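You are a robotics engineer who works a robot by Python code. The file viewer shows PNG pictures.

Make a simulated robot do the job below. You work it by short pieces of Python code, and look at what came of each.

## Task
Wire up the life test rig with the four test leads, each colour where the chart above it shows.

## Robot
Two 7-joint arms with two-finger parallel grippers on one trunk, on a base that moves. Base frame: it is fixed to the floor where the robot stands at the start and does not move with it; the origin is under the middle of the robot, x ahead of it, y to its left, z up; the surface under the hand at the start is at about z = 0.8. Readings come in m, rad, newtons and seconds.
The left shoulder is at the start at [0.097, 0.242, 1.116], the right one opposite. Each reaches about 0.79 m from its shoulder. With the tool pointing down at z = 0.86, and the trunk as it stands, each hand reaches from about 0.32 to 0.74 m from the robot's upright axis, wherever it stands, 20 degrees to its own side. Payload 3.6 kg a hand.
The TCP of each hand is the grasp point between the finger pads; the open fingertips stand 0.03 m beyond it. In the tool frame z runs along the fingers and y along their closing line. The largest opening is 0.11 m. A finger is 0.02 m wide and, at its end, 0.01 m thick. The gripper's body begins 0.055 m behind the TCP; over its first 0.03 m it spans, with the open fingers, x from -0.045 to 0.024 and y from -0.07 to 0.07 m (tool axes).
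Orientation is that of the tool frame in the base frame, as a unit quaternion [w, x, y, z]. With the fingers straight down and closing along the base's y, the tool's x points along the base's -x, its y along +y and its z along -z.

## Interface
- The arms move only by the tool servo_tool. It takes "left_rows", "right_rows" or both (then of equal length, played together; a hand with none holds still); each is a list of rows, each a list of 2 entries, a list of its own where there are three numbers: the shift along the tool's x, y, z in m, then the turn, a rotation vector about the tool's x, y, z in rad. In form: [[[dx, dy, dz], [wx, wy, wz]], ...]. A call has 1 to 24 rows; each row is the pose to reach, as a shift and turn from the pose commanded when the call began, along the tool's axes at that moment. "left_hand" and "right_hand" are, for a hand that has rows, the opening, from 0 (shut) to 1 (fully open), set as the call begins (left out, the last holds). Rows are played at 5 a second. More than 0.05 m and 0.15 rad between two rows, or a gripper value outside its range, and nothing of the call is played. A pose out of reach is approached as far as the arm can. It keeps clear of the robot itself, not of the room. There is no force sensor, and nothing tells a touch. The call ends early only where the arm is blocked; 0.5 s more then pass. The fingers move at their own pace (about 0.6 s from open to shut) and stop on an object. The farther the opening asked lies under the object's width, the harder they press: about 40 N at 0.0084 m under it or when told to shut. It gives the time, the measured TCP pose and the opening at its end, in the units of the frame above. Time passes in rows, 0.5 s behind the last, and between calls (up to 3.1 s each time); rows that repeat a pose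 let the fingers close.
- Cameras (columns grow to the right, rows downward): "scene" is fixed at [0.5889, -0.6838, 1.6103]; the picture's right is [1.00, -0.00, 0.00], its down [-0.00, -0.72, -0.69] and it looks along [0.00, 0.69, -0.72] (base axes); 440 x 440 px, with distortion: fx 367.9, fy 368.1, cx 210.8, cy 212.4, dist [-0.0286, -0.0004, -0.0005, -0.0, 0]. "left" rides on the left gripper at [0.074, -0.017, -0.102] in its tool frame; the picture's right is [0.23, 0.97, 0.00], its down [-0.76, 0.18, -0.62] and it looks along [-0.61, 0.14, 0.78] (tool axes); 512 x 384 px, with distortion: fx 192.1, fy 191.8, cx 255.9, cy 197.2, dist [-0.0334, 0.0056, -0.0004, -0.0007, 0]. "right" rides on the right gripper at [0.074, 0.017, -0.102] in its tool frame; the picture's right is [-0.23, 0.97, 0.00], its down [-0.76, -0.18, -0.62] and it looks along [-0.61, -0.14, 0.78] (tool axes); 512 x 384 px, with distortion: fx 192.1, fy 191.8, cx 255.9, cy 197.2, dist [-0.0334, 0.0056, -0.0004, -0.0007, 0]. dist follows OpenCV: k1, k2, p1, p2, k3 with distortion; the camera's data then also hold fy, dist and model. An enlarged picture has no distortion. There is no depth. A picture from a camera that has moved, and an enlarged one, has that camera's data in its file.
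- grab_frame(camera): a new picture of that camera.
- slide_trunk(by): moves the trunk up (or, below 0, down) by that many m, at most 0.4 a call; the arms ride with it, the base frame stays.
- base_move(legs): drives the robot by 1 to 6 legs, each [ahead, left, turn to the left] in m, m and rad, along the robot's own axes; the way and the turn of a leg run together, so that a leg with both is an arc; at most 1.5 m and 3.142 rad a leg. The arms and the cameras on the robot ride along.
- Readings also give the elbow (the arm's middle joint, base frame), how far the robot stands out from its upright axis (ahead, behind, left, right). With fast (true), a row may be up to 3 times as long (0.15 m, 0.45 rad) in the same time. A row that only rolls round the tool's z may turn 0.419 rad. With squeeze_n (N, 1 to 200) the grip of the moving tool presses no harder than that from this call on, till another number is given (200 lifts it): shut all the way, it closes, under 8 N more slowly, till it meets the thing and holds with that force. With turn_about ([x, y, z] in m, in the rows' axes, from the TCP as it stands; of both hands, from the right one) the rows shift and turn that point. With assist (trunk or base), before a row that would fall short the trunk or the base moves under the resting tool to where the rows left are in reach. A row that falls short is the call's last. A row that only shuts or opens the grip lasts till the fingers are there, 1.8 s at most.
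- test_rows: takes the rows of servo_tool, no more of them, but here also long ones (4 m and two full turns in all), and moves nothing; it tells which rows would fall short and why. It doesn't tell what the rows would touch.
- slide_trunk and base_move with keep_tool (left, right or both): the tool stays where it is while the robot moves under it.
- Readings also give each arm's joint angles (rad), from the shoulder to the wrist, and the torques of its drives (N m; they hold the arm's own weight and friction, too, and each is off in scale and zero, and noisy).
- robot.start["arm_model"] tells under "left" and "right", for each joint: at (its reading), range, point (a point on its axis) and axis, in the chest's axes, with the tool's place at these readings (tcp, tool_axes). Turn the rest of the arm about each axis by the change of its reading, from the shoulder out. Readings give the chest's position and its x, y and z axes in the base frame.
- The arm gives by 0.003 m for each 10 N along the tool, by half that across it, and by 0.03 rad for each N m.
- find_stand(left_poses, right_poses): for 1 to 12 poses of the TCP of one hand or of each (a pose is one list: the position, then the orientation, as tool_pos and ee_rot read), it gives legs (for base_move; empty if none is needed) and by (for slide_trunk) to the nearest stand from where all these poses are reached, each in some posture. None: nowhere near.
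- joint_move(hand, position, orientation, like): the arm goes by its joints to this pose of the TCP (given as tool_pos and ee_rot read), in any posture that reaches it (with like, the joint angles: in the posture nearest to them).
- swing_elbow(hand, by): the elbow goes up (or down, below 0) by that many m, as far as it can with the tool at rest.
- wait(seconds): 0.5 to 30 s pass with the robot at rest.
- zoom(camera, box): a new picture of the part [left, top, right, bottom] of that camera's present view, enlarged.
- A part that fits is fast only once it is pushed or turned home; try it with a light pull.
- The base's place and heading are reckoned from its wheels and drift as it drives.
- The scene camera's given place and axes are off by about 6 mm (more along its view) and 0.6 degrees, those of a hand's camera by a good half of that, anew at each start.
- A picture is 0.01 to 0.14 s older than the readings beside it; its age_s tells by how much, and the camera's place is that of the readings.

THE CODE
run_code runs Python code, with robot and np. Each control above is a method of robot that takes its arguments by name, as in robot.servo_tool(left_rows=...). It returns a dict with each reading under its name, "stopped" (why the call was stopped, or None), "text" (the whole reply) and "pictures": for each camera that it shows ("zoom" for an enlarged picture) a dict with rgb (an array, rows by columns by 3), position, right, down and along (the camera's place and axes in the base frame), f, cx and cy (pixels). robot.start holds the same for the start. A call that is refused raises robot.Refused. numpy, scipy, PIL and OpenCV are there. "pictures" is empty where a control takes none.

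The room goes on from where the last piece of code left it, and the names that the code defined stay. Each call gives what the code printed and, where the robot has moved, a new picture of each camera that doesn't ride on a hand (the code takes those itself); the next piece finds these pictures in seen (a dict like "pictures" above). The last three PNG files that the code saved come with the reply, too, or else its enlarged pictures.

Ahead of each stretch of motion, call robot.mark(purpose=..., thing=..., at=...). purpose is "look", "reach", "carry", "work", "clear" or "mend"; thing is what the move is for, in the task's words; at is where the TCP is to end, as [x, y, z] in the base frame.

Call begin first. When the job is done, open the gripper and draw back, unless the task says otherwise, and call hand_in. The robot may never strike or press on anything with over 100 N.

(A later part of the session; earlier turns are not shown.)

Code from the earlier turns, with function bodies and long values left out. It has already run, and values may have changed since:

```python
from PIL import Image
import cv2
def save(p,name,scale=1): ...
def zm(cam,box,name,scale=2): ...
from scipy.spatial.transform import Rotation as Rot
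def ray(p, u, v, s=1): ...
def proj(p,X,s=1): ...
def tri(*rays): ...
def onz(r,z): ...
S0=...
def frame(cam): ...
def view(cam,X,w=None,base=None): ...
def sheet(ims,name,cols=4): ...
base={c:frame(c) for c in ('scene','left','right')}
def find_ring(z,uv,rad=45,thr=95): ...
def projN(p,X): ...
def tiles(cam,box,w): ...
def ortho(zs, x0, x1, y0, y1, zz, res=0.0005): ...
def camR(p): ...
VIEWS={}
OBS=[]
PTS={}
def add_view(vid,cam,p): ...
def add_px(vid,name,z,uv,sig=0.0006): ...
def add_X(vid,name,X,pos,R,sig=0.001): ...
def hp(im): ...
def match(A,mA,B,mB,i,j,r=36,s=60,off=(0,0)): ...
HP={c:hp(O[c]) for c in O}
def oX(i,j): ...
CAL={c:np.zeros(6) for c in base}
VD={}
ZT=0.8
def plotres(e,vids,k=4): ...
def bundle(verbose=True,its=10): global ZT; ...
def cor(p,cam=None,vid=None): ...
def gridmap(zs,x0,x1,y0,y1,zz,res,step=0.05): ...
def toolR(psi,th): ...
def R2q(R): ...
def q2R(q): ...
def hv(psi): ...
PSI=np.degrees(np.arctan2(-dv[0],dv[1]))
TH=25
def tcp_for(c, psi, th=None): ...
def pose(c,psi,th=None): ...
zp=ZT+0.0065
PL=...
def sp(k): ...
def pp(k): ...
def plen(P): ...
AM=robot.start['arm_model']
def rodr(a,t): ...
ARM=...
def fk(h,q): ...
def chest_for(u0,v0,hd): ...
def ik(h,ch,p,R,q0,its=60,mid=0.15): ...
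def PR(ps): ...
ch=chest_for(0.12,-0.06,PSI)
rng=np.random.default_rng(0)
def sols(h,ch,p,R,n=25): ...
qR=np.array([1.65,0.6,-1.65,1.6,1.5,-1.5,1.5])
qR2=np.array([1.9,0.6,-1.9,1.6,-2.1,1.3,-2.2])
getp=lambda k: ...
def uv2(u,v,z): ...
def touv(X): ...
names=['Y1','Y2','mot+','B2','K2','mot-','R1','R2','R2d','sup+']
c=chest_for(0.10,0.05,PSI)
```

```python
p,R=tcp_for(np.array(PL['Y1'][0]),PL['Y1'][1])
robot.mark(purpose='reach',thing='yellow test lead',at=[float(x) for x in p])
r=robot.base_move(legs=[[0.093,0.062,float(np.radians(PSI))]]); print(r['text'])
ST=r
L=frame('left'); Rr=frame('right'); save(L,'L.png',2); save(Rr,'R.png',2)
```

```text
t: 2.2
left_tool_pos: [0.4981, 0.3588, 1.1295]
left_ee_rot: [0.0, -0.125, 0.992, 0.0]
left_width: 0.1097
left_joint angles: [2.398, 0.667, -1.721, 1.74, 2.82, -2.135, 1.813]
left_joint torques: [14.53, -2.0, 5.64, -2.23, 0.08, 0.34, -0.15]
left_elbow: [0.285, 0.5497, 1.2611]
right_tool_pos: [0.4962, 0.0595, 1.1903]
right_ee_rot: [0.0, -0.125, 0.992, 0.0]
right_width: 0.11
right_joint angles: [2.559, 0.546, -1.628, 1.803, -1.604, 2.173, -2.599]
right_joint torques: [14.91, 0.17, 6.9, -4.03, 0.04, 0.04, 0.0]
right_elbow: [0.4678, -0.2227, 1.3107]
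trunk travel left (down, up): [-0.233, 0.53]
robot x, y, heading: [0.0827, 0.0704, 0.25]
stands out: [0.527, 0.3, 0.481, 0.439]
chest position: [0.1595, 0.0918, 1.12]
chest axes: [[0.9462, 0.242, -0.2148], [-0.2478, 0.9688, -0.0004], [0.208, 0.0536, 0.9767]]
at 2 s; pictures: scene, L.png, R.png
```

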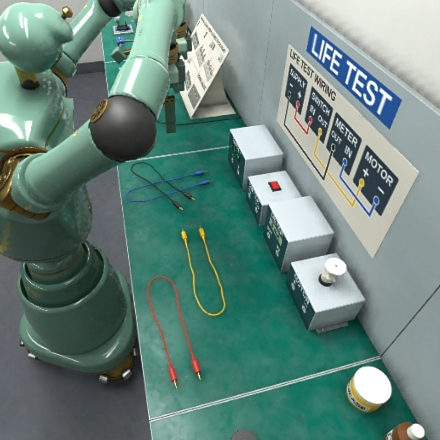

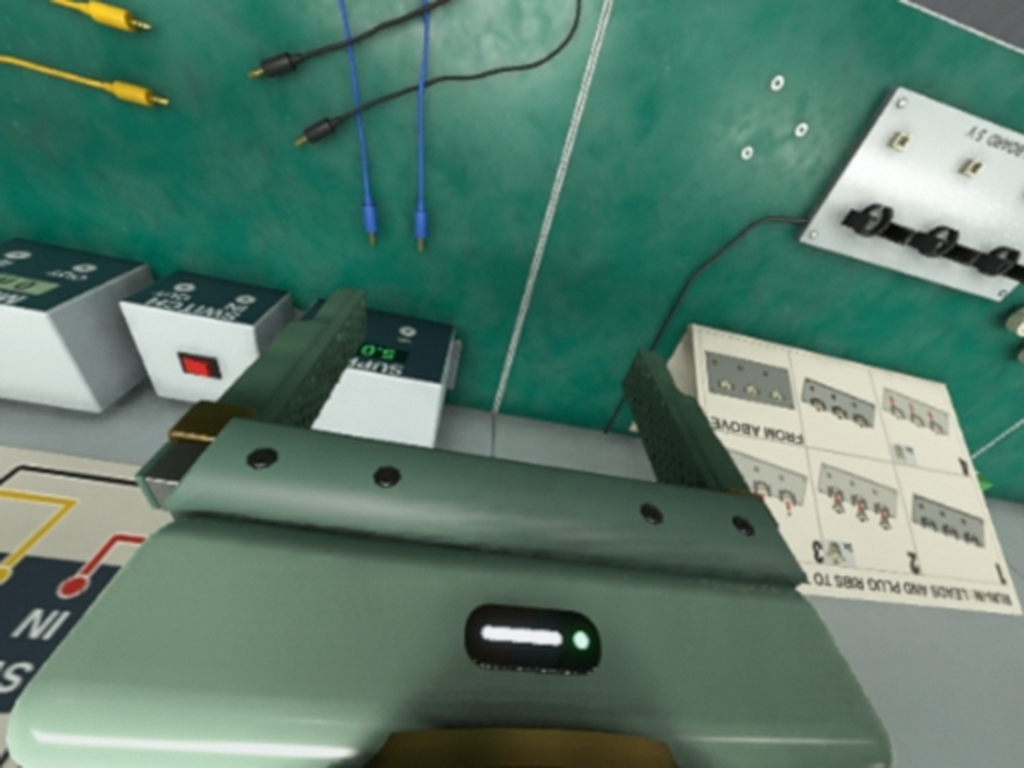

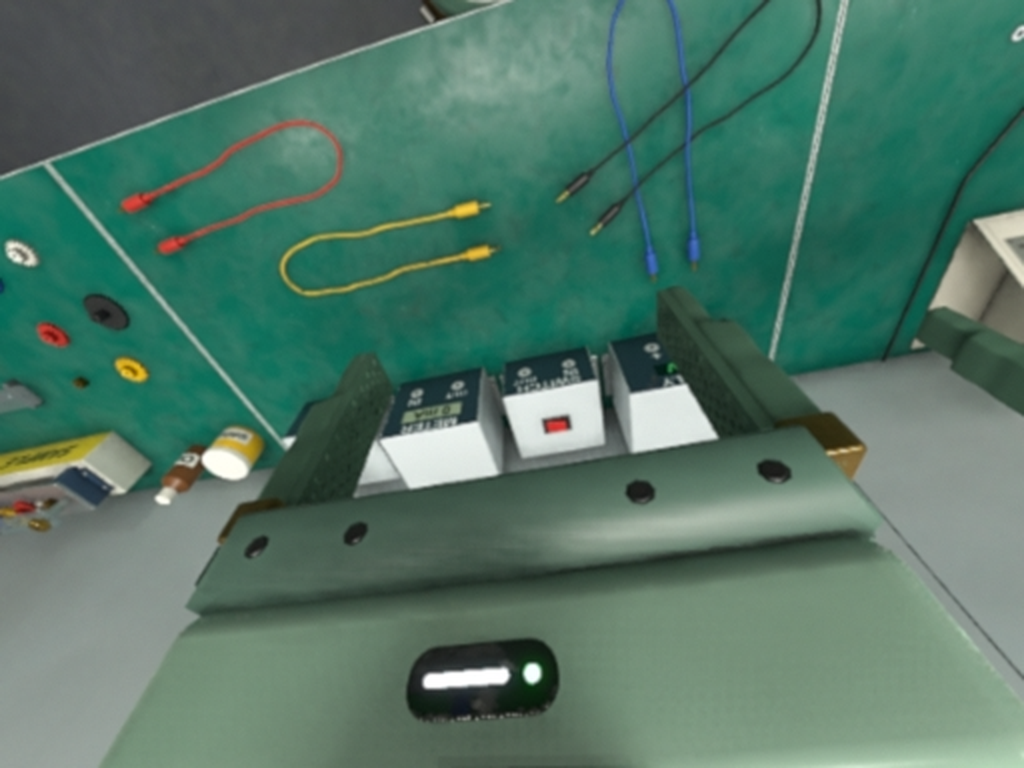

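```python
G=np.zeros(3); GRP0={'scene0','left0','right0'}
def applyG(pos,R,g):
    Rz=rodr([0,0,1],g[2]); c=np.array([0.6,0,0]); return Rz@(pos-c)+c+np.array([g[0],g[1],0]),Rz@R
EXTRA=[]  # (cam, point in nominal camera frame, x, y, sigma)
def bundle(verbose=True,its=8):
    global ZT,G
    cams=['scene','left','right']; vids=list(VIEWS); cnt={}
    for o in OBS: cnt[o[1]]=cnt.get(o[1],0)+1
    ob=[o for o in OBS if cnt[o[1]]>1]; names=[k for k in PTS if cnt.get(k,0)>1]
    vi={v:i for i,v in enumerate(vids)}; ni={k:i for i,k in enumerate(names)}
    ov=np.array([vi[o[0]] for o in ob]); op=np.array([ni[o[1]] for o in ob]); oxy=np.array([o[2:4] for o in ob]); osg=np.array([o[4] for o in ob])
    vc=np.array([cams.index(VIEWS[v][0]) for v in vids]); vp=np.array([VIEWS[v][1] for v in vids]); vR=np.array([VIEWS[v][2] for v in vids])
    g0=[i for i,v in enumerate(vids) if v in GRP0]
    tab=np.array([k[0]=='t' for k in names]); sk=[ni[k] for k in S0]
    nv=len(vids); W=np.ones(len(ob)); n0=22+6*nv
    x=np.concatenate([np.concatenate([CAL[c] for c in cams]),np.concatenate([VD.get(v,np.zeros(6)) for v in vids]),[ZT],G,np.concatenate([PTS[k] for k in names])])
    cs=np.array([[.004,.004,.007,.007,.007,.007],[.0022,.0022,.0035,.004,.004,.004],[.0022,.0022,.0035,.004,.004,.004]])
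    vs=np.array([[1e-5]*6 if VIEWS[v][0]=='scene' else [.0005]*3+[.0018]*3 for v in vids])
    def f(x):
        C=x[:18].reshape(3,6); V=x[18:18+6*nv].reshape(nv,6); zt=x[18+6*nv]; g=x[19+6*nv:n0]; P=x[n0:].reshape(-1,3)
        vp2=vp.copy(); vR2=vR.copy()
        for i in g0: vp2[i],vR2[i]=applyG(vp[i],vR[i],g)
        D=C[vc]+V; pos=vp2+np.einsum('nij,nj->ni',vR2,D[:,:3]); R=vR2@Rot.from_rotvec(D[:,3:]).as_matrix()
        d=np.einsum('nji,nj->ni',R[ov],P[op]-pos[ov]); e=(d[:,:2]/d[:,2:]-oxy)/osg[:,None]*W[:,None]
        Sx=P[sk]; ex=[]
        for cam,X,xx,yy,sg in EXTRA:
            c=C[cams.index(cam)]; dd=Rot.from_rotvec(c[3:]).as_matrix().T@(X-c[:3]); ex+=[(dd[0]/dd[2]-xx)/sg,(dd[1]/dd[2]-yy)/sg]
        return np.concatenate([e.ravel(),(C/cs).ravel(),(V/vs).ravel(),g/np.array([.01,.01,.015]),[(zt-0.8)/0.02],(Sx[:,2]-Sx[:,2].mean())/0.0001,ex,(P[tab,2]-zt)/0.0001])
    import scipy.sparse as sps, scipy.sparse.linalg as spl
    ti=np.nonzero(tab)[0]; nont=[n0+3*i+k for i in np.nonzero(~tab)[0] for k in range(3)]
    for it in range(its):
        if it>=2:
            e=f(x)[:2*len(ob)].reshape(-1,2)/W[:,None]; W[:]=1/np.sqrt(1+(e**2).sum(1)/4)
        r=f(x); J=np.zeros((len(r),len(x)))
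        for k in list(range(n0))+nont:
            y=x.copy(); y[k]+=1e-7; J[:,k]=(f(y)-r)/1e-7
        rows=np.nonzero(np.repeat(tab[op],2))[0]; own=np.repeat(op,2)[rows]
        for k in range(3):
            y=x.copy(); y[n0+3*ti+k]+=1e-7; d=(f(y)-r)/1e-7
            J[rows,n0+3*own+k]=d[rows]; J[len(r)-len(ti)+np.arange(len(ti)),n0+3*ti+k]=d[-len(ti):]
        Js=sps.csr_matrix(J); H=(Js.T@Js).toarray()+1e-6*np.eye(len(x)); dx=np.linalg.solve(H,-J.T@r); x+=dx
        if it>3 and abs(dx).max()<3e-5: break
    sd=np.sqrt(np.diag(np.linalg.inv(H)))
    for i,c in enumerate(cams): CAL[c]=x[6*i:6*i+6].copy()
    for i,v in enumerate(vids): VD[v]=x[18+6*i:24+6*i].copy()
    ZT=x[18+6*nv]; G=x[19+6*nv:n0].copy()
    for k in names: PTS[k]=x[n0+3*ni[k]:n0+3+3*ni[k]].copy()
    e=f(x)[:2*len(ob)].reshape(-1,2)/W[:,None]
    bad=set(id(o) for o,ee in zip(ob,e) if np.linalg.norm(ee)>3.5 and o[1][0]=='t' and o[0]!='scene0')
    OBS[:]=[o for o in OBS if id(o) not in bad]
    if verbose:
        print('med',np.median(abs(e)).round(2),'dropped',len(bad),'ZT %.4f +- %.4f'%(ZT,sd[18+6*nv]),'G',G)
        for i,c in enumerate(cams): print(c,CAL[c],sd[6*i:6*i+3])
        for v in vids[-3:]: print(' VD',v,VD[v])
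        if verbose>1:
            for k in S0: print(k,PTS[k],sd[n0+3*ni[k]:n0+3+3*ni[k]])
def cor(p,cam=None,vid=None):
    cam=cam or p['cam']; D=CAL[cam]+(VD[vid] if vid in VD else 0); R=camR(p); pos=np.array(p['position'])
    if cam=='scene' or vid in GRP0: pos,R=applyG(pos,R,G)
    q=dict(p); q['position']=pos+R@D[:3]; R2=R@Rot.from_rotvec(D[3:]).as_matrix()
    q['right'],q['down'],q['along']=R2.T; return q
REF=[k for k in PTS if k[0]=='t']
def register(vid,cam,box=(0,0,480,230),w=160,rings=True,s=20):
    p=frame(cam); add_view(vid,cam,p); zs=[cor(z) for z in tiles(cam,box,w)]
    im=ortho(zs,0.28,0.84,-0.5,0.5,ZT); h,m=hp(im); c=zs[0]; Rc=camR(c); n=0
    for k in REF:
        i,j=map(int,k[1:].split('_')); X=PTS[k]; d=Rc.T@(X-c['position'])
        if d[2]<0.03 or (X-c['position'])[2]/np.linalg.norm(d)>-0.3: continue
        off=(int(round((0.84-X[0])/0.0005))-i,int(round((0.5-X[1])/0.0005))-j)
        mm=match(*HP['scene'],h,m,i,j,s=s,off=off)
        if mm is None: continue
        Y=np.array([0.84-mm[0]*0.0005,0.5-mm[1]*0.0005,ZT]); d=Rc.T@(Y-c['position'])
        OBS.append((vid,k,d[0]/d[2],d[1]/d[2],max(0.001,0.0004/d[2]))); n+=1
    got=[]
    if rings:
        pc=cor(p,cam)
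        for k in S0:
            u,v,dd=projN(pc,PTS[k])
            if dd<0.05 or not(10<u<500 and 10<v<370): continue
            z=view(cam,PTS[k],base=pc); b=find_ring(z,proj(cor(z),PTS[k]),rad=30)
            if b is not None and abs(b[2][1]/z['f']*dd-0.009)<0.004: add_px(vid,k,z,b[1]); got.append(k)
    print(vid,'marks',n,'rings',got); return im
register('left1','left',s=40); register('right1','right',s=40); bundle(2)
def tool(r,h): return np.array(r[h+'_tool_pos']),q2R(r[h+'_ee_rot'])
ims=[];FZ={}
for h in ('left','right'):
    p,R=tool(ST,h); b=cor(frame(h),h)
    for sy in (-1,1):
        cs_=[p+R@np.array([sx*0.01,sy*ST[h+'_width']/2,0.03]) for sx in (-1,1)]
        z=view(h,np.mean(cs_,0),base=b); FZ[h,sy]=z; im=z['rgb'].copy()
        for X in cs_:
            u,v=proj(cor(z),X); cv2.circle(im,(int(round(u)),int(round(v))),2,(255,0,0),-1); print(h,sy,u,v)
        ims.append(im)
sheet(ims,'z1.png',2)
```

```text
left1 marks 82 rings ['sup-', 'swin', 'swout']
right1 marks 139 rings ['sup+', 'swin', 'swout', 'mout', 'min']
med 0.13 dropped 4 ZT 0.7953 +- 0.0035 G [-0.001   0.0016  0.0042]
scene [ 0.0037  0.0002  0.0059  0.0037  0.0115 -0.0063] [0.0026 0.0024 0.0049]
left [ 0.0009 -0.0002 -0.0033  0.0036  0.0059  0.003 ] [0.0019 0.0016 0.0022]
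right [-0.001  -0.0001  0.0011  0.0011  0.0028  0.007 ] [0.0016 0.0015 0.0022]
 VD right0 [-0.      0.0001 -0.0002  0.0003  0.0013  0.0017]
 VD left1 [ 0.     -0.0005  0.0005  0.0014  0.0011  0.0009]
 VD right1 [ 0.     -0.0001  0.0002 -0.0001 -0.0007 -0.0003]
sup- [0.6798 0.3211 0.8355] [0.0024 0.002  0.0033]
sup+ [0.6956 0.2589 0.8355] [0.0024 0.0018 0.0033]
swin [0.7242 0.1461 0.8355] [0.0025 0.0017 0.0033]
swout [0.7402 0.0837 0.8355] [0.0025 0.0018 0.0033]
mout [ 0.7652 -0.0144  0.8355] [0.0027 0.0021 0.0033]
min [ 0.7811 -0.0767  0.8355] [0.0027 0.0023 0.0033]
mot+ [ 0.8073 -0.1797  0.8355] [0.0029 0.0028 0.0033]
mot- [ 0.8232 -0.2422  0.8355] [0.003  0.0031 0.0033]
left -1 258.26268533645003 259.3851348617047
left -1 257.9717813389606 119.74509641755157
left 1 226.44837869486872 247.10872488545107
left 1 284.2844443223661 133.47691393819264
right -1 290.0118357041715 250.87176966141269
right -1 226.33447015446745 133.30300022825492
right 1 254.277230841939 265.40831715359656
right 1 254.54479660405548 121.50845440668246
at 2 s; pictures: z1.png
```

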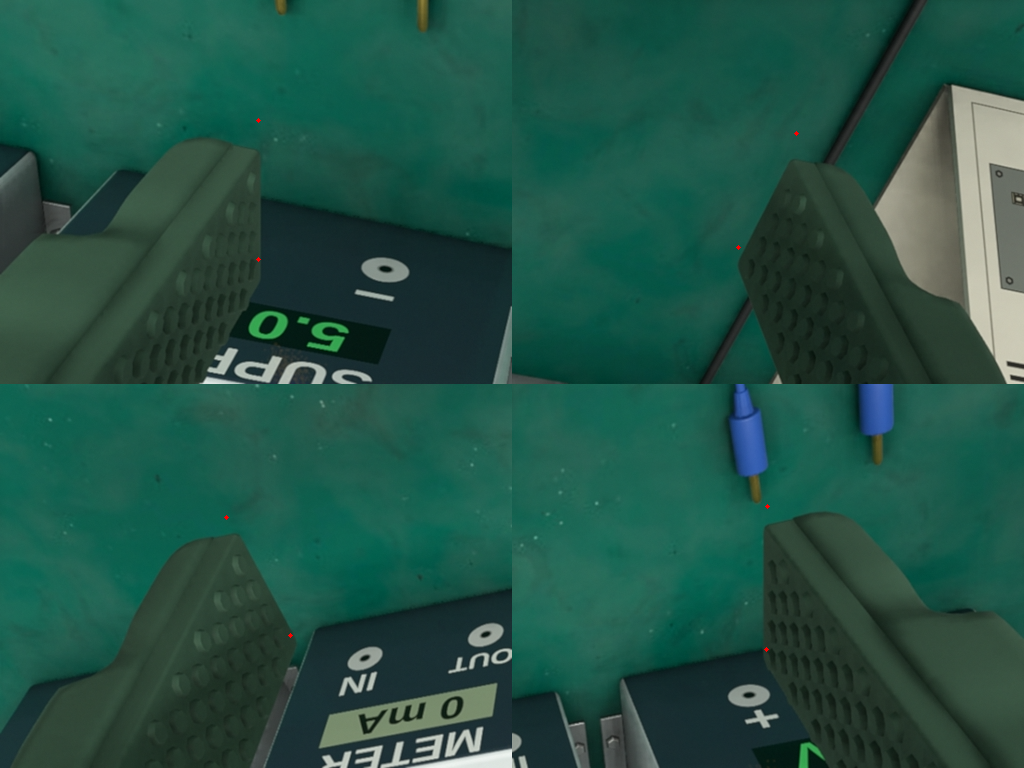

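```python
def chest(r): return np.array(r['chest position']),Rot.from_matrix(np.array(r['chest axes']).T).as_matrix()
def simpath(h,r,q1,n=10):
    c=chest(r); q0=np.array(r[h+'_joint angles'])
    for s in np.linspace(0,1,n+1):
        t,R,P,A=fk(h,q0+(q1-q0)*s); t=c[0]+c[1]@t; R=c[1]@R
        print(round(s,1),'tip',touv(t+0.03*R[:,2]).round(3),'cam',touv(t+R@[0.074,0,-0.102]).round(3),'z',touv(R[:,2]).round(2))
Sx=np.array([PTS[k] for k in S0]); dv=Sx[0]-Sx[-1]; PSI=np.degrees(np.arctan2(-dv[0],dv[1])); print(PSI)
pY,RY=tcp_for(np.array([0.580,0.0215,zp]),103.3); pre=pY+np.array([0,0,0.13])
q1,err,mg,el=ik('right',chest(ST),pre,RY,qR); print(q1,err,mg,el)
simpath('right',ST,q1)
print('left hand',touv(ST['left_tool_pos']))
```

```text
14.280139470213992
[ 1.7295  1.0056 -1.4556  2.0147  2.2441 -1.5121 -0.1311] 2.963976209480336e-07 0.4985471807776456 [ 0.4846 -0.3305  1.1087]
0.0 tip [ 0.494 -0.064  1.161] cam [ 0.42  -0.064  1.293] z [-0.  0. -1.]
0.1 tip [ 0.471 -0.011  1.155] cam [ 0.423 -0.05   1.293] z [-0.18  0.31 -0.93]
0.2 tip [0.453 0.042 1.182] cam [ 0.432 -0.035  1.31 ] z [-0.34  0.62 -0.7 ]
0.3 tip [0.461 0.079 1.234] cam [ 0.463 -0.03   1.339] z [-0.36  0.86 -0.36]
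0.4 tip [0.507 0.09  1.284] cam [ 0.519 -0.042  1.359] z [-0.2   0.98 -0.01]
0.5 tip [0.584 0.074 1.302] cam [ 0.59  -0.07   1.347] z [0.11 0.98 0.18]
0.6 tip [0.664 0.039 1.268] cam [ 0.653 -0.11   1.295] z [0.44 0.88 0.15]
0.7 tip [ 0.713 -0.005  1.185] cam [ 0.683 -0.151  1.212] z [ 0.65  0.75 -0.1 ]
0.8 tip [ 0.71  -0.047  1.081] cam [ 0.67  -0.187  1.124] z [ 0.63  0.62 -0.46]
0.9 tip [ 0.655 -0.085  0.988] cam [ 0.624 -0.216  1.056] z [ 0.39  0.52 -0.76]
1.0 tip [ 0.567 -0.119  0.93 ] cam [ 0.565 -0.242  1.019] z [ 0.01  0.42 -0.91]
left hand [0.5712 0.2249 1.1295]
at 2 s; pictures: none, as the robot has not moved
```

```python
fl=lambda a:[float(x) for x in a]
robot.mark(purpose='reach',thing='yellow test lead',at=fl(pY))
ST=robot.joint_move(hand='right',position=fl(pre),orientation=fl(R2q(RY)),like=fl(q1)); print(ST['text'])
print('target',pre,R2q(RY))
CMD={'right':(pre.copy(),RY.copy()),'left':tool(ST,'left')}
im=register('right2','right'); bundle(1)
save(frame('right'),'R.png',2)
```

```text
t: 7.4
left_tool_pos: [0.4956, 0.359, 1.1302]
left_ee_rot: [0.0, -0.125, 0.992, 0.0]
left_width: 0.1097
left_joint angles: [2.393, 0.668, -1.719, 1.74, 2.815, -2.133, 1.812]
left_joint torques: [14.25, -2.0, 5.59, -1.95, 0.15, 0.29, -0.16]
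left_elbow: [0.2876, 0.5507, 1.2606]
right_tool_pos: [0.5831, 0.0122, 0.9586]
right_ee_rot: [-0.136, 0.765, -0.606, -0.17]
right_width: 0.11
right_joint angles: [1.714, 1.0, -1.442, 2.011, 2.239, -1.513, -0.129]
right_joint torques: [18.06, 0.3, 9.15, 0.79, 0.21, 0.46, 0.13]
right_elbow: [0.4829, -0.3293, 1.1055]
trunk travel left (down, up): [-0.233, 0.53]
robot x, y, heading: [0.0825, 0.0702, 0.25]
stands out: [0.539, 0.3, 0.48, 0.556]
chest position: [0.1584, 0.0908, 1.1211]
chest axes: [[0.9466, 0.2418, -0.2131], [-0.2475, 0.9689, 0.0], [0.2064, 0.0528, 0.977]]
target [0.5822 0.0121 0.9576] [np.float64(-0.13429291120025608), np.float64(0.7656457066496337), np.float64(-0.6057561765325286), np.float64(-0.1697395666397059)]
right2 marks 38 rings ['sup-', 'sup+']
med 0.14 dropped 0 ZT 0.8008 +- 0.0020 G [-0.0006  0.002   0.004 ]
scene [-0.0013 -0.0026  0.0092  0.0039  0.0116 -0.0061] [0.0017 0.0013 0.003 ]
left [ 0.0003 -0.0015 -0.0075  0.0038  0.0059  0.0033] [0.0011 0.0014 0.0014]
right [-0.0013 -0.0014 -0.0024  0.0011  0.0027  0.0076] [0.0007 0.0014 0.0013]
 VD left1 [ 0.     -0.0005  0.0004  0.0015  0.0011  0.0011]
 VD right1 [ 0.0001 -0.0001  0.0001 -0.0001 -0.0008 -0.0005]
 VD right2 [-0.0002 -0.0001 -0.      0.0001 -0.0001  0.0007]
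at 7 s; pictures: scene, R.png
```

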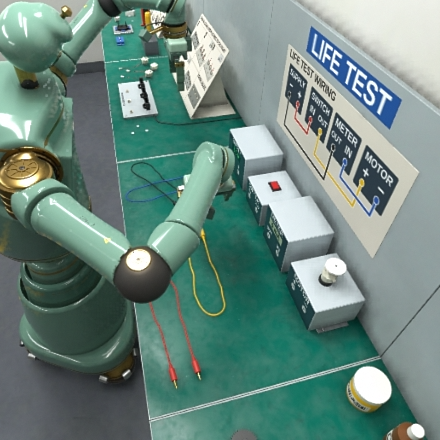

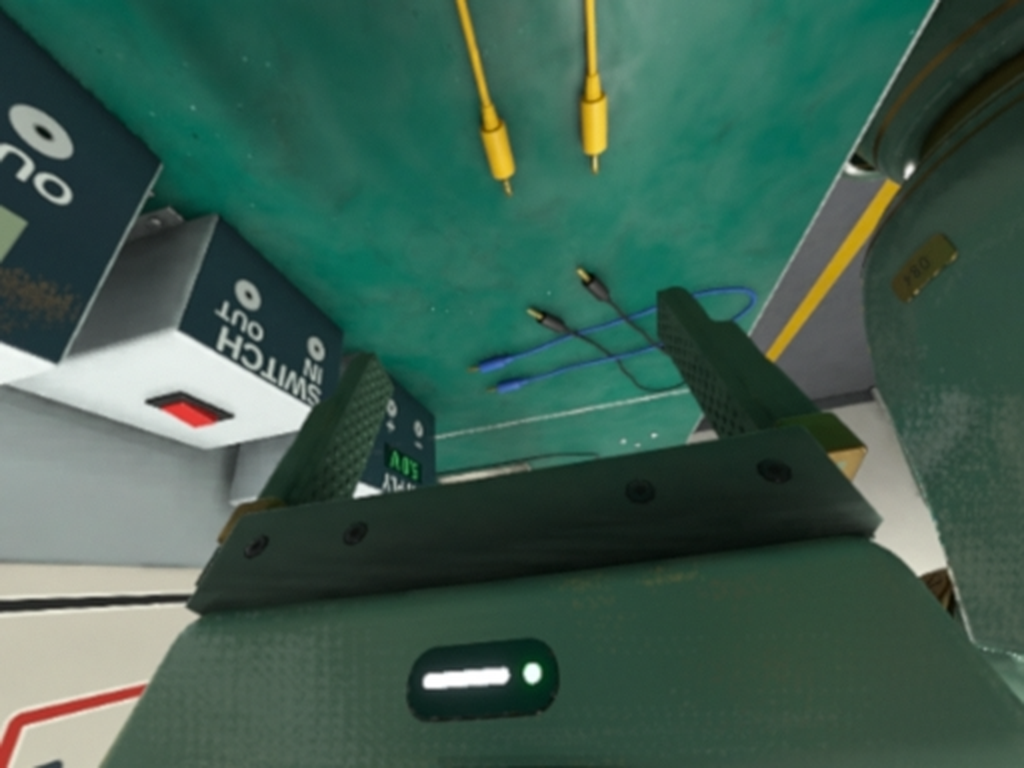

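```python
def add_rings(vid,cam,keys=None,rad=40,w=None):
    pc=cor(frame(cam),cam,vid); got={}
    for k in keys or S0:
        if any(o[0]==vid and o[1]==k for o in OBS): continue
        u,v,dd=projN(pc,PTS[k])
        if dd<0.05 or not(10<u<500 and 10<v<370): continue
        z=view(cam,PTS[k],base=pc,w=w); b=find_ring(z,proj(cor(z,vid=vid),PTS[k]),rad=rad,thr=80)
        if b is not None: add_px(vid,k,z,b[1],0.001); got[k]=(b[0].round(1),b[2].round(1))
    return got
print(add_rings('right2','right'))
ims=[]
for (h,sy),pts in {('left',-1):[(259,153),(260,283)],('left',1):[(280,160),(227,265)],('right',-1):[(239,151),(296,264)],('right',1):[(253,143),(254,271)]}.items():
    for u,v in pts:
        im=FZ[h,sy]['rgb'][v-25:v+26,u-25:u+26].astype(float); im=np.clip((im-20)*2.5,0,255).astype(np.uint8)
        im=cv2.resize(im,None,fx=6,fy=6,interpolation=cv2.INTER_CUBIC); cv2.circle(im,(153,153),2,(255,0,0),-1); ims.append(im)
sheet(ims,'z1.png',4)
```

```text
{'swin': (np.float64(0.4), array([21.1, 36. ])), 'swout': (np.float64(0.8), array([29.5, 48.6])), 'mout': (np.float64(5.6), array([ 49.2, 113.7]))}
at 7 s; pictures: z1.png
```

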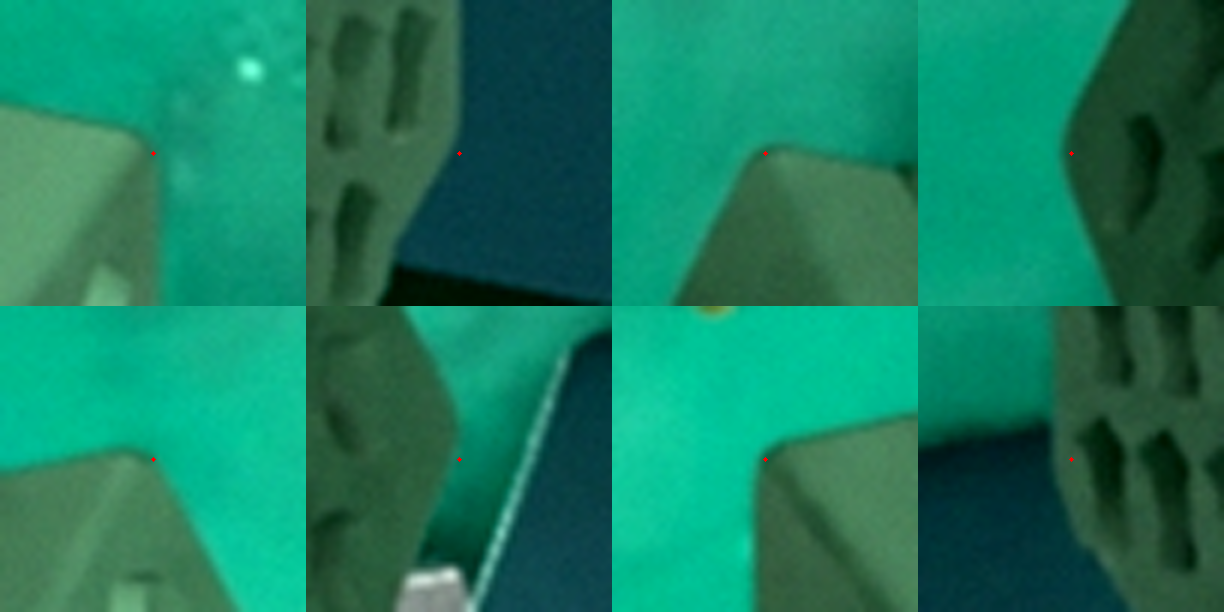

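```python
OBS[:]=[o for o in OBS if not (o[0]=='right2' and o[1]=='mout')]
FC={('left',-1):[(260,150),(259,281)],('left',1):[(279.5,158),(224.5,264)],('right',-1):[(236.5,148),(297,259)],('right',1):[(251.5,141.5),(251,275)]}
# nominal mounts, from the first pictures
MOUNT={}
for h in ('left','right'):
    p,R=tool(robot.start,h); MOUNT[h]=(R.T@(base[h]['position']-p),R.T@camR(base[h])); print(h,MOUNT[h][0])
pz=frame('right'); p,R=tool(ST,'right'); print(R.T@(pz['position']-p)); print(R.T@camR(pz)); print(MOUNT['right'][1])
def toolray(h,z,uv):
    t,Rm=MOUNT[h]; D=CAL[h]; o=t+Rm@D[:3]; d=Rm@Rot.from_rotvec(D[3:]).as_matrix()@np.array([(uv[0]-z['cx'])/z['f'],(uv[1]-z['cy'])/z['f'],1]); return o,d
def corners():
    for (h,sy),pts in FC.items():
        for uv in pts:
            o,d=toolray(h,FZ[h,sy],uv); print(h,sy,o+d*(sy*0.055-o[1])/d[1])
bundle(1); corners()
```

```text
left [ 0.0734 -0.0159 -0.1025]
right [ 0.0731  0.0166 -0.101 ]
[ 0.074   0.0174 -0.1004]
[[-0.2263 -0.7609 -0.6081]
 [ 0.974  -0.1775 -0.1404]
 [-0.0011 -0.6242  0.7813]]
[[-0.2238 -0.7617 -0.6081]
 [ 0.9746 -0.1728 -0.1422]
 [ 0.0032 -0.6245  0.781 ]]
med 0.14 dropped 0 ZT 0.8007 +- 0.0020 G [-0.0006  0.002   0.004 ]
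scene [-0.0012 -0.0026  0.0092  0.0039  0.0115 -0.0062] [0.0017 0.0013 0.003 ]
left [ 0.0003 -0.0015 -0.0075  0.0039  0.006   0.0032] [0.0011 0.0014 0.0014]
right [-0.0013 -0.0014 -0.0023  0.0012  0.0027  0.0074] [0.0007 0.0014 0.0013]
 VD left1 [ 0.     -0.0005  0.0004  0.0015  0.0011  0.0011]
 VD right1 [ 0.0001 -0.0001  0.0001 -0.0001 -0.0008 -0.0004]
 VD right2 [-0.0002 -0.0001 -0.      0.0002 -0.0001  0.0005]
left -1 [ 0.0118 -0.055   0.0256]
left -1 [-0.0067 -0.055   0.0251]
left 1 [0.0096 0.055  0.0301]
left 1 [-0.0098  0.055   0.0302]
right -1 [ 0.0097 -0.055   0.0266]
right -1 [-0.0095 -0.055   0.0268]
right 1 [0.0076 0.055  0.0314]
right 1 [-0.0118  0.055   0.0314]
at 7 s; pictures: none, as the robot has not moved
```

```python
for h,s in (('left',-1),('right',1)):
    al=np.array([-0.6075,-0.1412*s,0.7817]); al/=np.linalg.norm(al); rt=np.cross([0,0,1.],al); rt/=np.linalg.norm(rt); rt*=np.sign(rt[1])
    MOUNT[h]=(np.array([0.0738,0.017*s,-0.1017]),np.stack([rt,np.cross(al,rt),al],1)); print(MOUNT[h][1])
EXTRA[:]=[]
for (h,sy),pts in FC.items():
    for uv,sx in zip(pts,(1,-1)):
        t,Rm=MOUNT[h]; z=FZ[h,sy]; EXTRA.append((h,Rm.T@(np.array([sx*0.0097,sy*0.055,0.0295])-t),(uv[0]-z['cx'])/z['f'],(uv[1]-z['cy'])/z['f'],0.005))
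bundle(2); corners()
def plugmap(cam,c,psi,vid=None,zz=None,half=0.05,res=0.0002,w=None):
    # top-down map in the plug's own axes: heading up
    zz=ZT+0.0065 if zz is None else zz; pc=cor(frame(cam),cam,vid); c=np.array([c[0],c[1],zz])
    d=np.linalg.norm(c-pc['position'])
    z=cor(view(cam,c,base=pc,w=w or max(pc['rgb'].shape[1]/6,min(300,pc['f']*2.6*half/d))),vid=vid)
    n=int(half/res); a=np.arange(n,-n-1,-1)*res
    X=c+a[:,None,None]*hv(psi)+a[None,:,None]*hv(psi+90)
    u,v,dd=projN(z,X); im=cv2.remap(z['rgb'],u.astype(np.float32),v.astype(np.float32),cv2.INTER_LINEAR)
    return im,z
def drawplug(im,z,c,psi,res=0.0002,pitch=0):
    # silhouette of the plug model, drawn into the map
    n=im.shape[0]//2; im=im.copy()
    for s0,s1,r in ((-0.013,0.013,0.0065),(0.013,0.029,0.002)):
        t=np.linspace(0,2*np.pi,24); pts=[]
        for s in (s0,s1):
            for a in t:
                X=c+s*hv(psi)+r*(np.cos(a)*hv(psi+90)+np.sin(a)*np.array([0,0,1])); d=X-z['position']; Y=z['position']+d*(c[2]-z['position'][2])/d[2]-c
                pts.append([(n-Y@hv(psi+90)/res)*16,(n-Y@hv(psi)/res)*16])
        cv2.polylines(im,[cv2.convexHull(np.array(pts).round().astype(np.int32))],True,(255,0,255),1,cv2.LINE_AA,4)
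    return im
def showplug(cam,c,psi,vid=None,name='z1.png'):
    c=np.array([c[0],c[1],ZT+0.0065]); im,z=plugmap(cam,c,psi,vid); o=np.hstack([im,drawplug(im,z,c,psi)])
    if name: Image.fromarray(o).save(name)
    return o
showplug('right',[0.580,0.0215],103.3,'right2');
```

```text
[[ 0.2264 -0.7614 -0.6075]
 [ 0.974   0.177   0.1412]
 [-0.     -0.6237  0.7817]]
[[-0.2264 -0.7614 -0.6075]
 [ 0.974  -0.177  -0.1412]
 [-0.     -0.6237  0.7817]]
med 0.14 dropped 0 ZT 0.7988 +- 0.0008 G [-0.0015  0.0014  0.0039]
scene [-0.001  -0.002   0.008   0.004   0.0123 -0.0055] [0.0015 0.0009 0.0018]
left [ 0.0018 -0.0008 -0.0064  0.0039  0.0058  0.0041] [0.0004 0.0004 0.0007]
right [-0.001  -0.0021 -0.002   0.0012  0.0019  0.0081] [0.0004 0.0004 0.0007]
 VD left1 [-0.0001 -0.0007  0.0003  0.0022  0.0006  0.0013]
 VD right1 [ 0.0003  0.     -0.0002 -0.0002 -0.0005 -0.0001]
 VD right2 [-0.0004 -0.0004  0.0001  0.0005 -0.0007  0.0002]
sup- [0.6755 0.3201 0.8388] [0.0007 0.0006 0.0008]
sup+ [0.6911 0.2581 0.8388] [0.0007 0.0006 0.0008]
swin [0.7196 0.1457 0.8388] [0.0007 0.0006 0.0008]
swout [0.7353 0.0835 0.8388] [0.0007 0.0006 0.0008]
mout [ 0.7601 -0.0143  0.8388] [0.0008 0.0007 0.0008]
min [ 0.7758 -0.0763  0.8388] [0.0009 0.0008 0.0008]
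mot+ [ 0.8017 -0.179   0.8388] [0.001  0.001  0.0008]
mot- [ 0.8174 -0.2412  0.8388] [0.0011 0.0011 0.0008]
left -1 [ 0.0104 -0.055   0.0289]
left -1 [-0.0083 -0.055   0.0281]
left 1 [0.0095 0.055  0.0299]
left 1 [-0.0099  0.055   0.0302]
right -1 [ 0.01   -0.055   0.0288]
right -1 [-0.0094 -0.055   0.0289]
right 1 [0.0103 0.055  0.0279]
right 1 [-0.0088  0.055   0.0281]
at 7 s; pictures: z1.png
```

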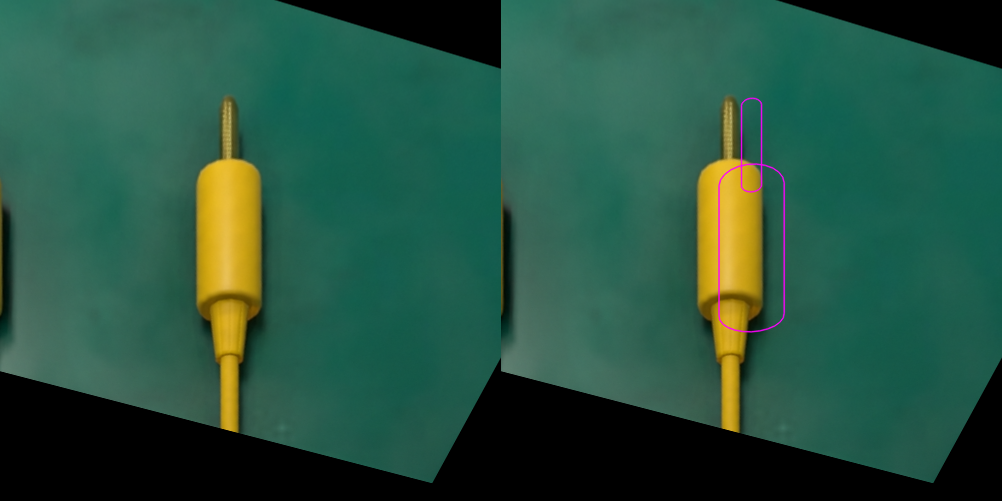

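```python
from scipy.interpolate import CubicSpline, PchipInterpolator
def plan(h,wps,v=0.04,w=0.12,last=0.004,start=None):
    p0,R0=start or CMD[h]
    P=np.array([p0]+[x[0] for x in wps]); Rs=[R0]+[x[1] for x in wps]
    rv=np.array([Rot.from_matrix(R@R0.T).as_rotvec() for R in Rs])
    seg=np.maximum(np.linalg.norm(np.diff(P,axis=0),axis=1),np.linalg.norm(np.diff(rv,axis=0),axis=1)*0.1)+1e-6
    s=np.concatenate([[0],np.cumsum(seg)]); f=PchipInterpolator(s,np.hstack([P,rv])); ss=np.linspace(0,s[-1],2000); Q=f(ss)
    dp=np.linalg.norm(np.diff(Q[:,:3],axis=0),axis=1); dr=np.linalg.norm(np.diff(Q[:,3:],axis=0),axis=1)
    L=np.concatenate([[0],np.cumsum(np.maximum(dp,dr*v/w))]); mid=(L[1:]+L[:-1])/2; acc=0.014
    vel=np.minimum(v,np.minimum(np.sqrt(2*acc*mid+(0.3*v)**2*0.25),np.sqrt(2*acc*0.6*(L[-1]-mid)+last**2)))
    t=np.concatenate([[0],np.cumsum(np.diff(L)/vel)]); n=max(1,int(np.ceil(t[-1])))
    q=f(np.interp(np.arange(1,n+1)*t[-1]/n,t,ss))
    return [(x[:3],Rot.from_rotvec(x[3:]).as_matrix()@R0) for x in q]
def rows_of(h,poses):
    p0,R0=CMD[h]; return [[fl(R0.T@(p-p0)),fl(Rot.from_matrix(R0.T@R).as_rotvec())] for p,R in poses]
def play(paths,hands={},**kw):
    global ST
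    n=max(len(v) for v in paths.values()); paths={h:v+[v[-1]]*(n-len(v)) for h,v in paths.items()}
    k=int(np.ceil(n/24)); m=int(np.ceil(n/k))
    for i in range(0,n,m):
        a={h+'_rows':rows_of(h,v[i:i+m]) for h,v in paths.items()}
        a.update({h+'_hand':float(x) for h,x in hands.items()})
        ST=robot.servo_tool(**a,**kw)
        for h,v in paths.items():
            CMD[h]=v[min(i+m,n)-1]; p,R=tool(ST,h)
            print(h,'t',ST['t'],'rows',len(a[h+'_rows']),'uv',touv(p),'err mm',(touv(p-CMD[h][0])*1000).round(1),'rot',touv(Rot.from_matrix(R@CMD[h][1].T).as_rotvec()).round(4),'w',ST[h+'_width'],'q',np.round(ST[h+'_joint angles'],2))
        if ST['stopped']:
            print('STOPPED',ST['stopped']); print(ST['text']); raise RuntimeError('stopped')
    return ST
def test(h,poses):
    k=max(1,int(np.ceil(len(poses)/24))); ps=poses[::-1][::k][::-1]
    print(robot.test_rows(**{h+'_rows':rows_of(h,ps)})['text'])
ZB=0.7995
def grasp_pose(c,psi,th=None,clear=0.0008):
    th=TH if th is None else th; R=toolR(psi,th); tip=np.array([c[0],c[1],ZB+clear+0.0097*np.sin(np.radians(th))])+0.0005*hv(psi)
    return tip-0.0295*R[:,2],R
cY1=np.array([0.580,0.0215,0])+0.0043*hv(193.3)+0.0013*hv(103.3)
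gp=grasp_pose(cY1,103.4); path=plan('right',[gp],v=0.035); test('right',path)
robot.mark(purpose='reach',thing='yellow test lead',at=fl(gp[0]))
play({'right':path},{'right':0.28})
register('right3','right',box=(40,0,440,200),rings=False); bundle(1)
showplug('right',cY1,103.4,'right3'); save(robot.zoom(camera='right',box=[170,80,350,215])['pictures']['zoom'],'z2.png',2)
```

```text
every row is in reach
right t 9.4 rows 7 uv [ 0.5652 -0.1325  0.8306] err mm [ 2.3  0.3 -0.5] rot [ 0.0027 -0.0015 -0.0062] w 0.0307 q [ 1.42  0.98 -1.48  1.96  1.91 -1.27 -0.3 ]
right3 marks 12 rings []
med 0.14 dropped 0 ZT 0.7989 +- 0.0006 G [-0.0017  0.0014  0.0038]
scene [-0.0012 -0.002   0.0082  0.004   0.0124 -0.0054] [0.0015 0.0009 0.0016]
left [ 0.0018 -0.0008 -0.0065  0.004   0.0059  0.0041] [0.0004 0.0004 0.0007]
right [-0.001  -0.0022 -0.002   0.0011  0.0016  0.0082] [0.0004 0.0004 0.0006]
 VD right1 [ 0.0003 -0.     -0.0003  0.     -0.0004 -0.0001]
 VD right2 [-0.0002 -0.0003  0.      0.0004 -0.0002  0.0004]
 VD right3 [-0.0003  0.      0.0002 -0.0004 -0.0012 -0.0002]
at 9 s; pictures: scene, z1.png, z2.png
```

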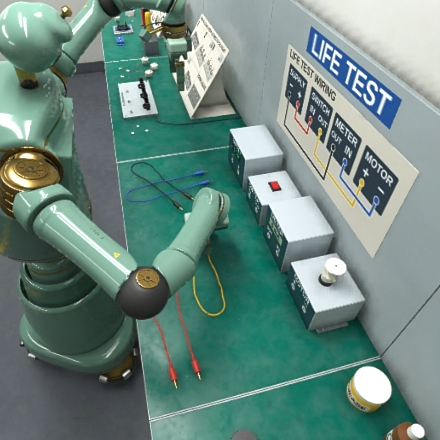

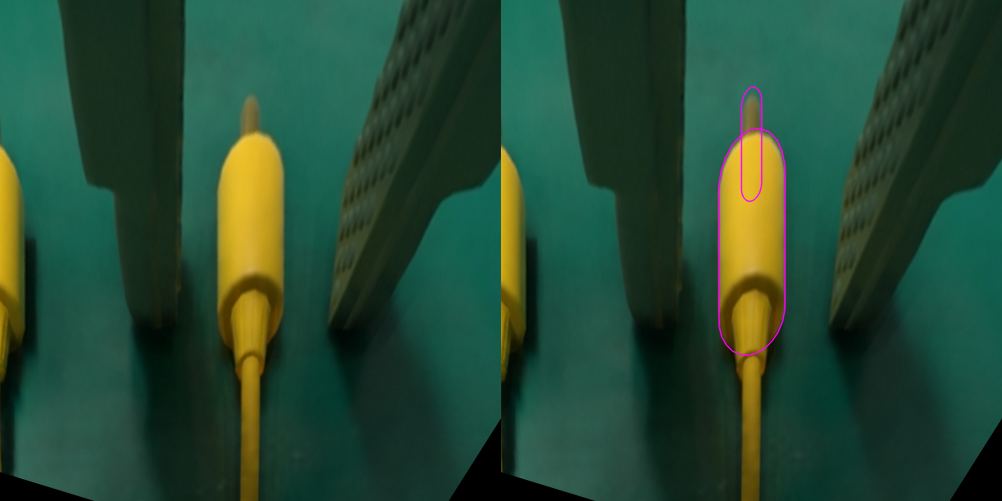

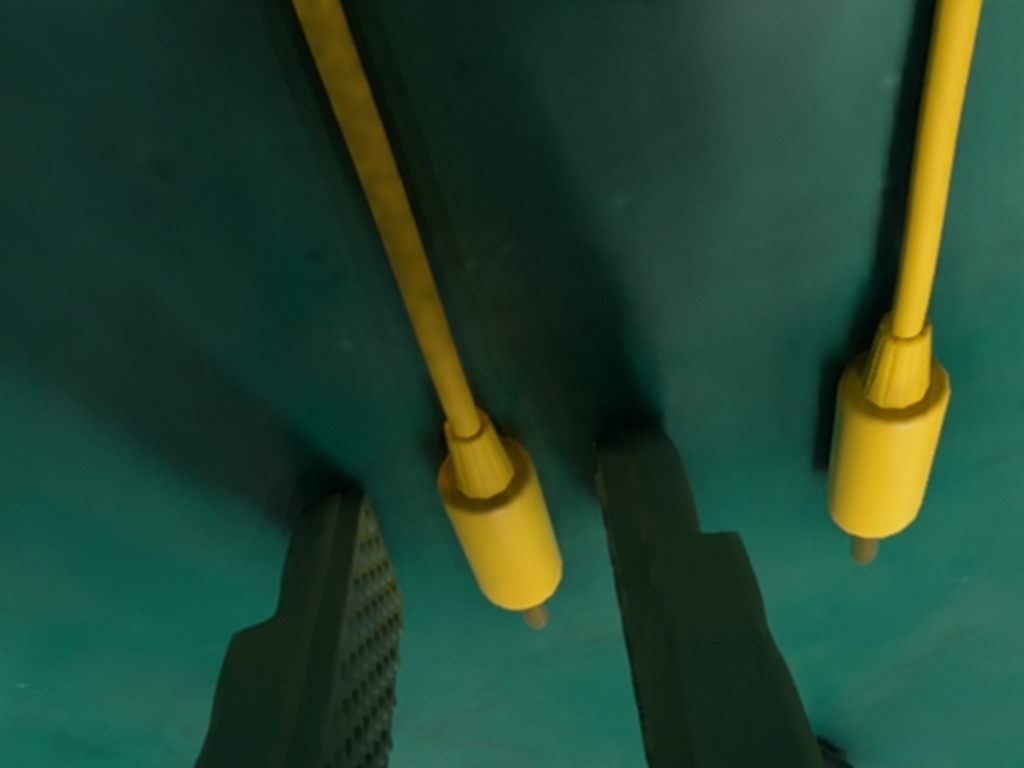

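```python
Sx=np.array([PTS[k] for k in S0]); dv=Sx[0]-Sx[-1]; PSI=np.degrees(np.arctan2(-dv[0],dv[1])); print(PSI,[touv(PTS[k]) for k in S0])
def held_nom(th=None,clear=0.0008):
    p,R=grasp_pose(np.zeros(3),0,th,clear); return R.T@(np.array([0,0,ZB+0.0065])-p),R.T@hv(0)
HC,HA=held_nom(); print(HC,HA)
def plug_pose(c,psi,th=None):
    R=toolR(psi,TH if th is None else th); return np.array(c)-R@HC,R
def sock_pose(k,gap): return plug_pose(PTS[k]-(0.029+gap)*hv(PSI),PSI)
def wp(u,v,h,rel,th=None): return plug_pose(uv2(u,v,ZB+h),PSI+rel,th)
def close(h,**kw): play({h:[CMD[h]]},{h:0.0},**kw)
def pinview(h,name=None,w=85):
    pc=cor(frame(h),h); p,R=tool(ST,h)
    u,v=(270,157) if h=='right' else (243,157)
    z=robot.zoom(camera=h,box=[int(u-w/2),int(v-w*0.375),int(u+w/2),int(v+w*0.375)])['pictures']['zoom']; z['cam']=h
    if name: save(z,name,2)
    return z
zopen=pinview('right')
close('right'); zg=pinview('right')
end=sock_pose('mot+',0.010)
path=plan('right',[wp(0.572,-0.13,0.05,85),wp(0.62,-0.24,0.12,48),wp(0.668,-0.355,0.065,5),end],v=0.035); test('right',path)
sheet([zopen['rgb'],zg['rgb']],'z1.png',2)
```

```text
14.183869922676452 [array([0.733 , 0.1446, 0.8389]), array([0.733 , 0.0808, 0.839 ]), array([ 0.733 , -0.0352,  0.8389]), array([ 0.733 , -0.0993,  0.8389]), array([ 0.733 , -0.2001,  0.8389]), array([ 0.7331, -0.2642,  0.8389]), array([ 0.733 , -0.37  ,  0.8389]), array([ 0.733 , -0.4341,  0.8389])]
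[-0.0002  0.      0.0278] [-0.9063  0.      0.4226]
right t 10.0 rows 1 uv [ 0.5659 -0.1318  0.8306] err mm [ 2.7  0.1 -0.5] rot [ 0.0027 -0.0015 -0.0062] w 0.0117 q [ 1.42  0.98 -1.48  1.95  1.92 -1.27 -0.3 ]
every row is in reach
at 10 s; pictures: scene, z1.png
```

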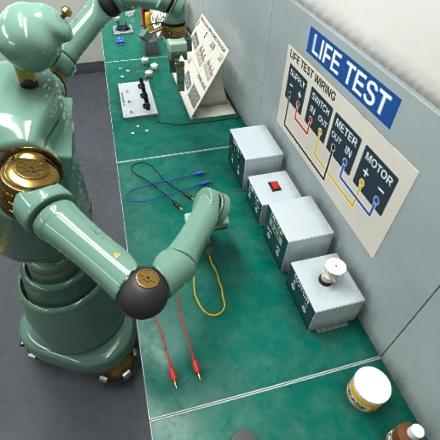

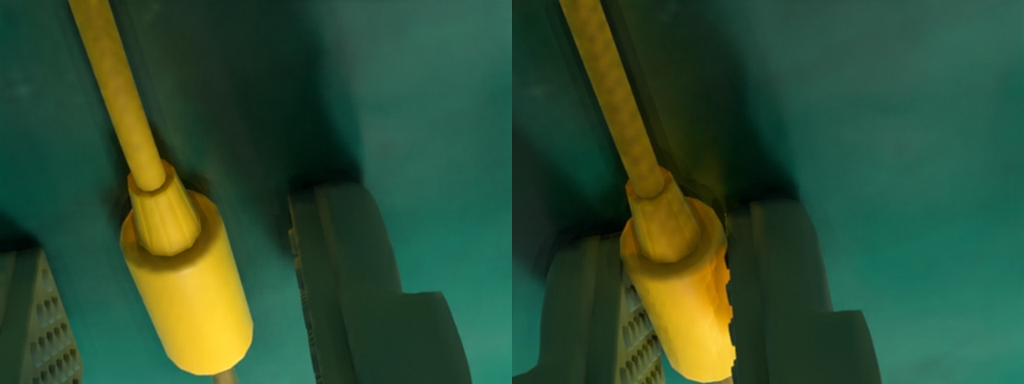

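```python
def pinview(h,name=None,w=85):
    u,v=(262,172) if h=='right' else (250,172)
    z=robot.zoom(camera=h,box=[int(u-w/2),int(v-w*0.375),int(u+w/2),int(v+w*0.375)])['pictures']['zoom']; z['cam']=h
    if name: save(z,name,2)
    return z
def toolproj(h,z,X):
    t,Rm=MOUNT[h]; D=CAL[h]; d=(np.array(X)-(t+Rm@D[:3]))@(Rm@Rot.from_rotvec(D[3:]).as_matrix())
    return np.stack([z['cx']+z['f']*d[...,0]/d[...,2],z['cy']+z['f']*d[...,1]/d[...,2]],-1)
def up(im,s=2): return cv2.resize(im,None,fx=s,fy=s,interpolation=cv2.INTER_CUBIC)
def poly(im,uv,col,s=2,closed=True): cv2.polylines(im,[(((uv+0.5)*s-0.5)*16).round().astype(np.int32)],closed,col,1,cv2.LINE_AA,4)
def drawheld(im,h,z,c,a,s=2):
    t=np.linspace(0,2*np.pi,40)[:,None]; y=np.array([0,1.,0]); y=y-a*(a@y); y/=np.linalg.norm(y); w=np.cross(a,y)
    for s0,r in ((-0.0125,0.0065),(0.0125,0.0065),(0.0270,0.002),(-0.0225,0.0027)):
        poly(im,toolproj(h,z,c+s0*a+r*(np.cos(t)*y+np.sin(t)*w)),(255,0,255),s)
zg=pinview('right'); im=up(zg['rgb']); drawheld(im,'right',zg,HC,HA); Image.fromarray(im).save('z1.png')
```

```text
at 10 s; pictures: z1.png
```

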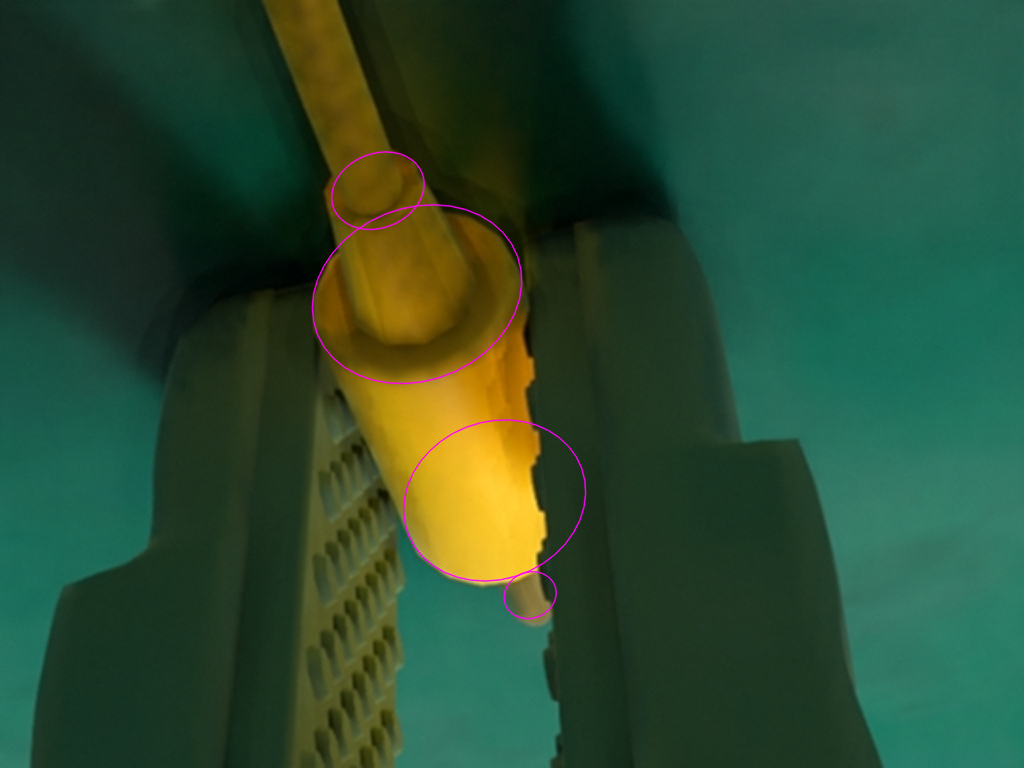

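```python
robot.mark(purpose='carry',thing='yellow test lead',at=fl(end[0]))
play({'right':path})
register('right4','right',box=(40,0,440,200),rings=False); print(add_rings('right4','right',w=110)); bundle(1)
def drawsock(im,z,X,s=2,col=(0,255,255)):
    t=np.linspace(0,2*np.pi,60)[:,None]
    for r in (0.009,0.002):
        u,v,_=projN(z,X+r*(np.cos(t)*hv(PSI+90)+np.sin(t)*np.array([0,0,1]))); poly(im,np.stack([u,v],1),col,s)
zg=pinview('right'); im=up(zg['rgb']); drawheld(im,'right',zg,HC,HA); drawsock(im,cor(zg,vid='right4'),PTS['mot+']); Image.fromarray(im).save('z1.png')
save(frame('right'),'R.png',2)
zs=view('scene',PTS['mot+'],base=cor(frame('scene'),'scene')); save(zs,'z2.png',2)
```

```text
right t 13.8 rows 17 uv [ 0.6816 -0.3696  0.8643] err mm [-0.4  0.4  0.2] rot [-0.0016 -0.0001  0.0005] w 0.0116 q [ 1.58  1.2  -1.54  1.66  1.58 -1.21  0.88]
right4 marks 8 rings []
{'mout': (np.float64(6.3), array([36.8, 59.5])), 'min': (np.float64(5.5), array([38.8, 52.5])), 'mot-': (np.float64(7.2), array([34.2, 42.4]))}
med 0.15 dropped 0 ZT 0.7992 +- 0.0006 G [-0.0012  0.0013  0.0046]
scene [-0.0005 -0.0023  0.0078  0.004   0.0116 -0.0064] [0.0014 0.0009 0.0012]
left [ 0.0017 -0.0008 -0.0069  0.0039  0.0067  0.003 ] [0.0004 0.0004 0.0006]
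right [-0.0014 -0.002  -0.0022  0.0013  0.0029  0.0073] [0.0003 0.0004 0.0005]
 VD right2 [-0.0003 -0.0002  0.0001  0.0003 -0.0002  0.0001]
 VD right3 [-0.0004  0.0001  0.0003 -0.0006 -0.0014 -0.0003]
 VD right4 [-0.0002 -0.0004 -0.0002  0.0012  0.      0.0006]
at 14 s; pictures: scene, z1.png, R.png, z2.png
```

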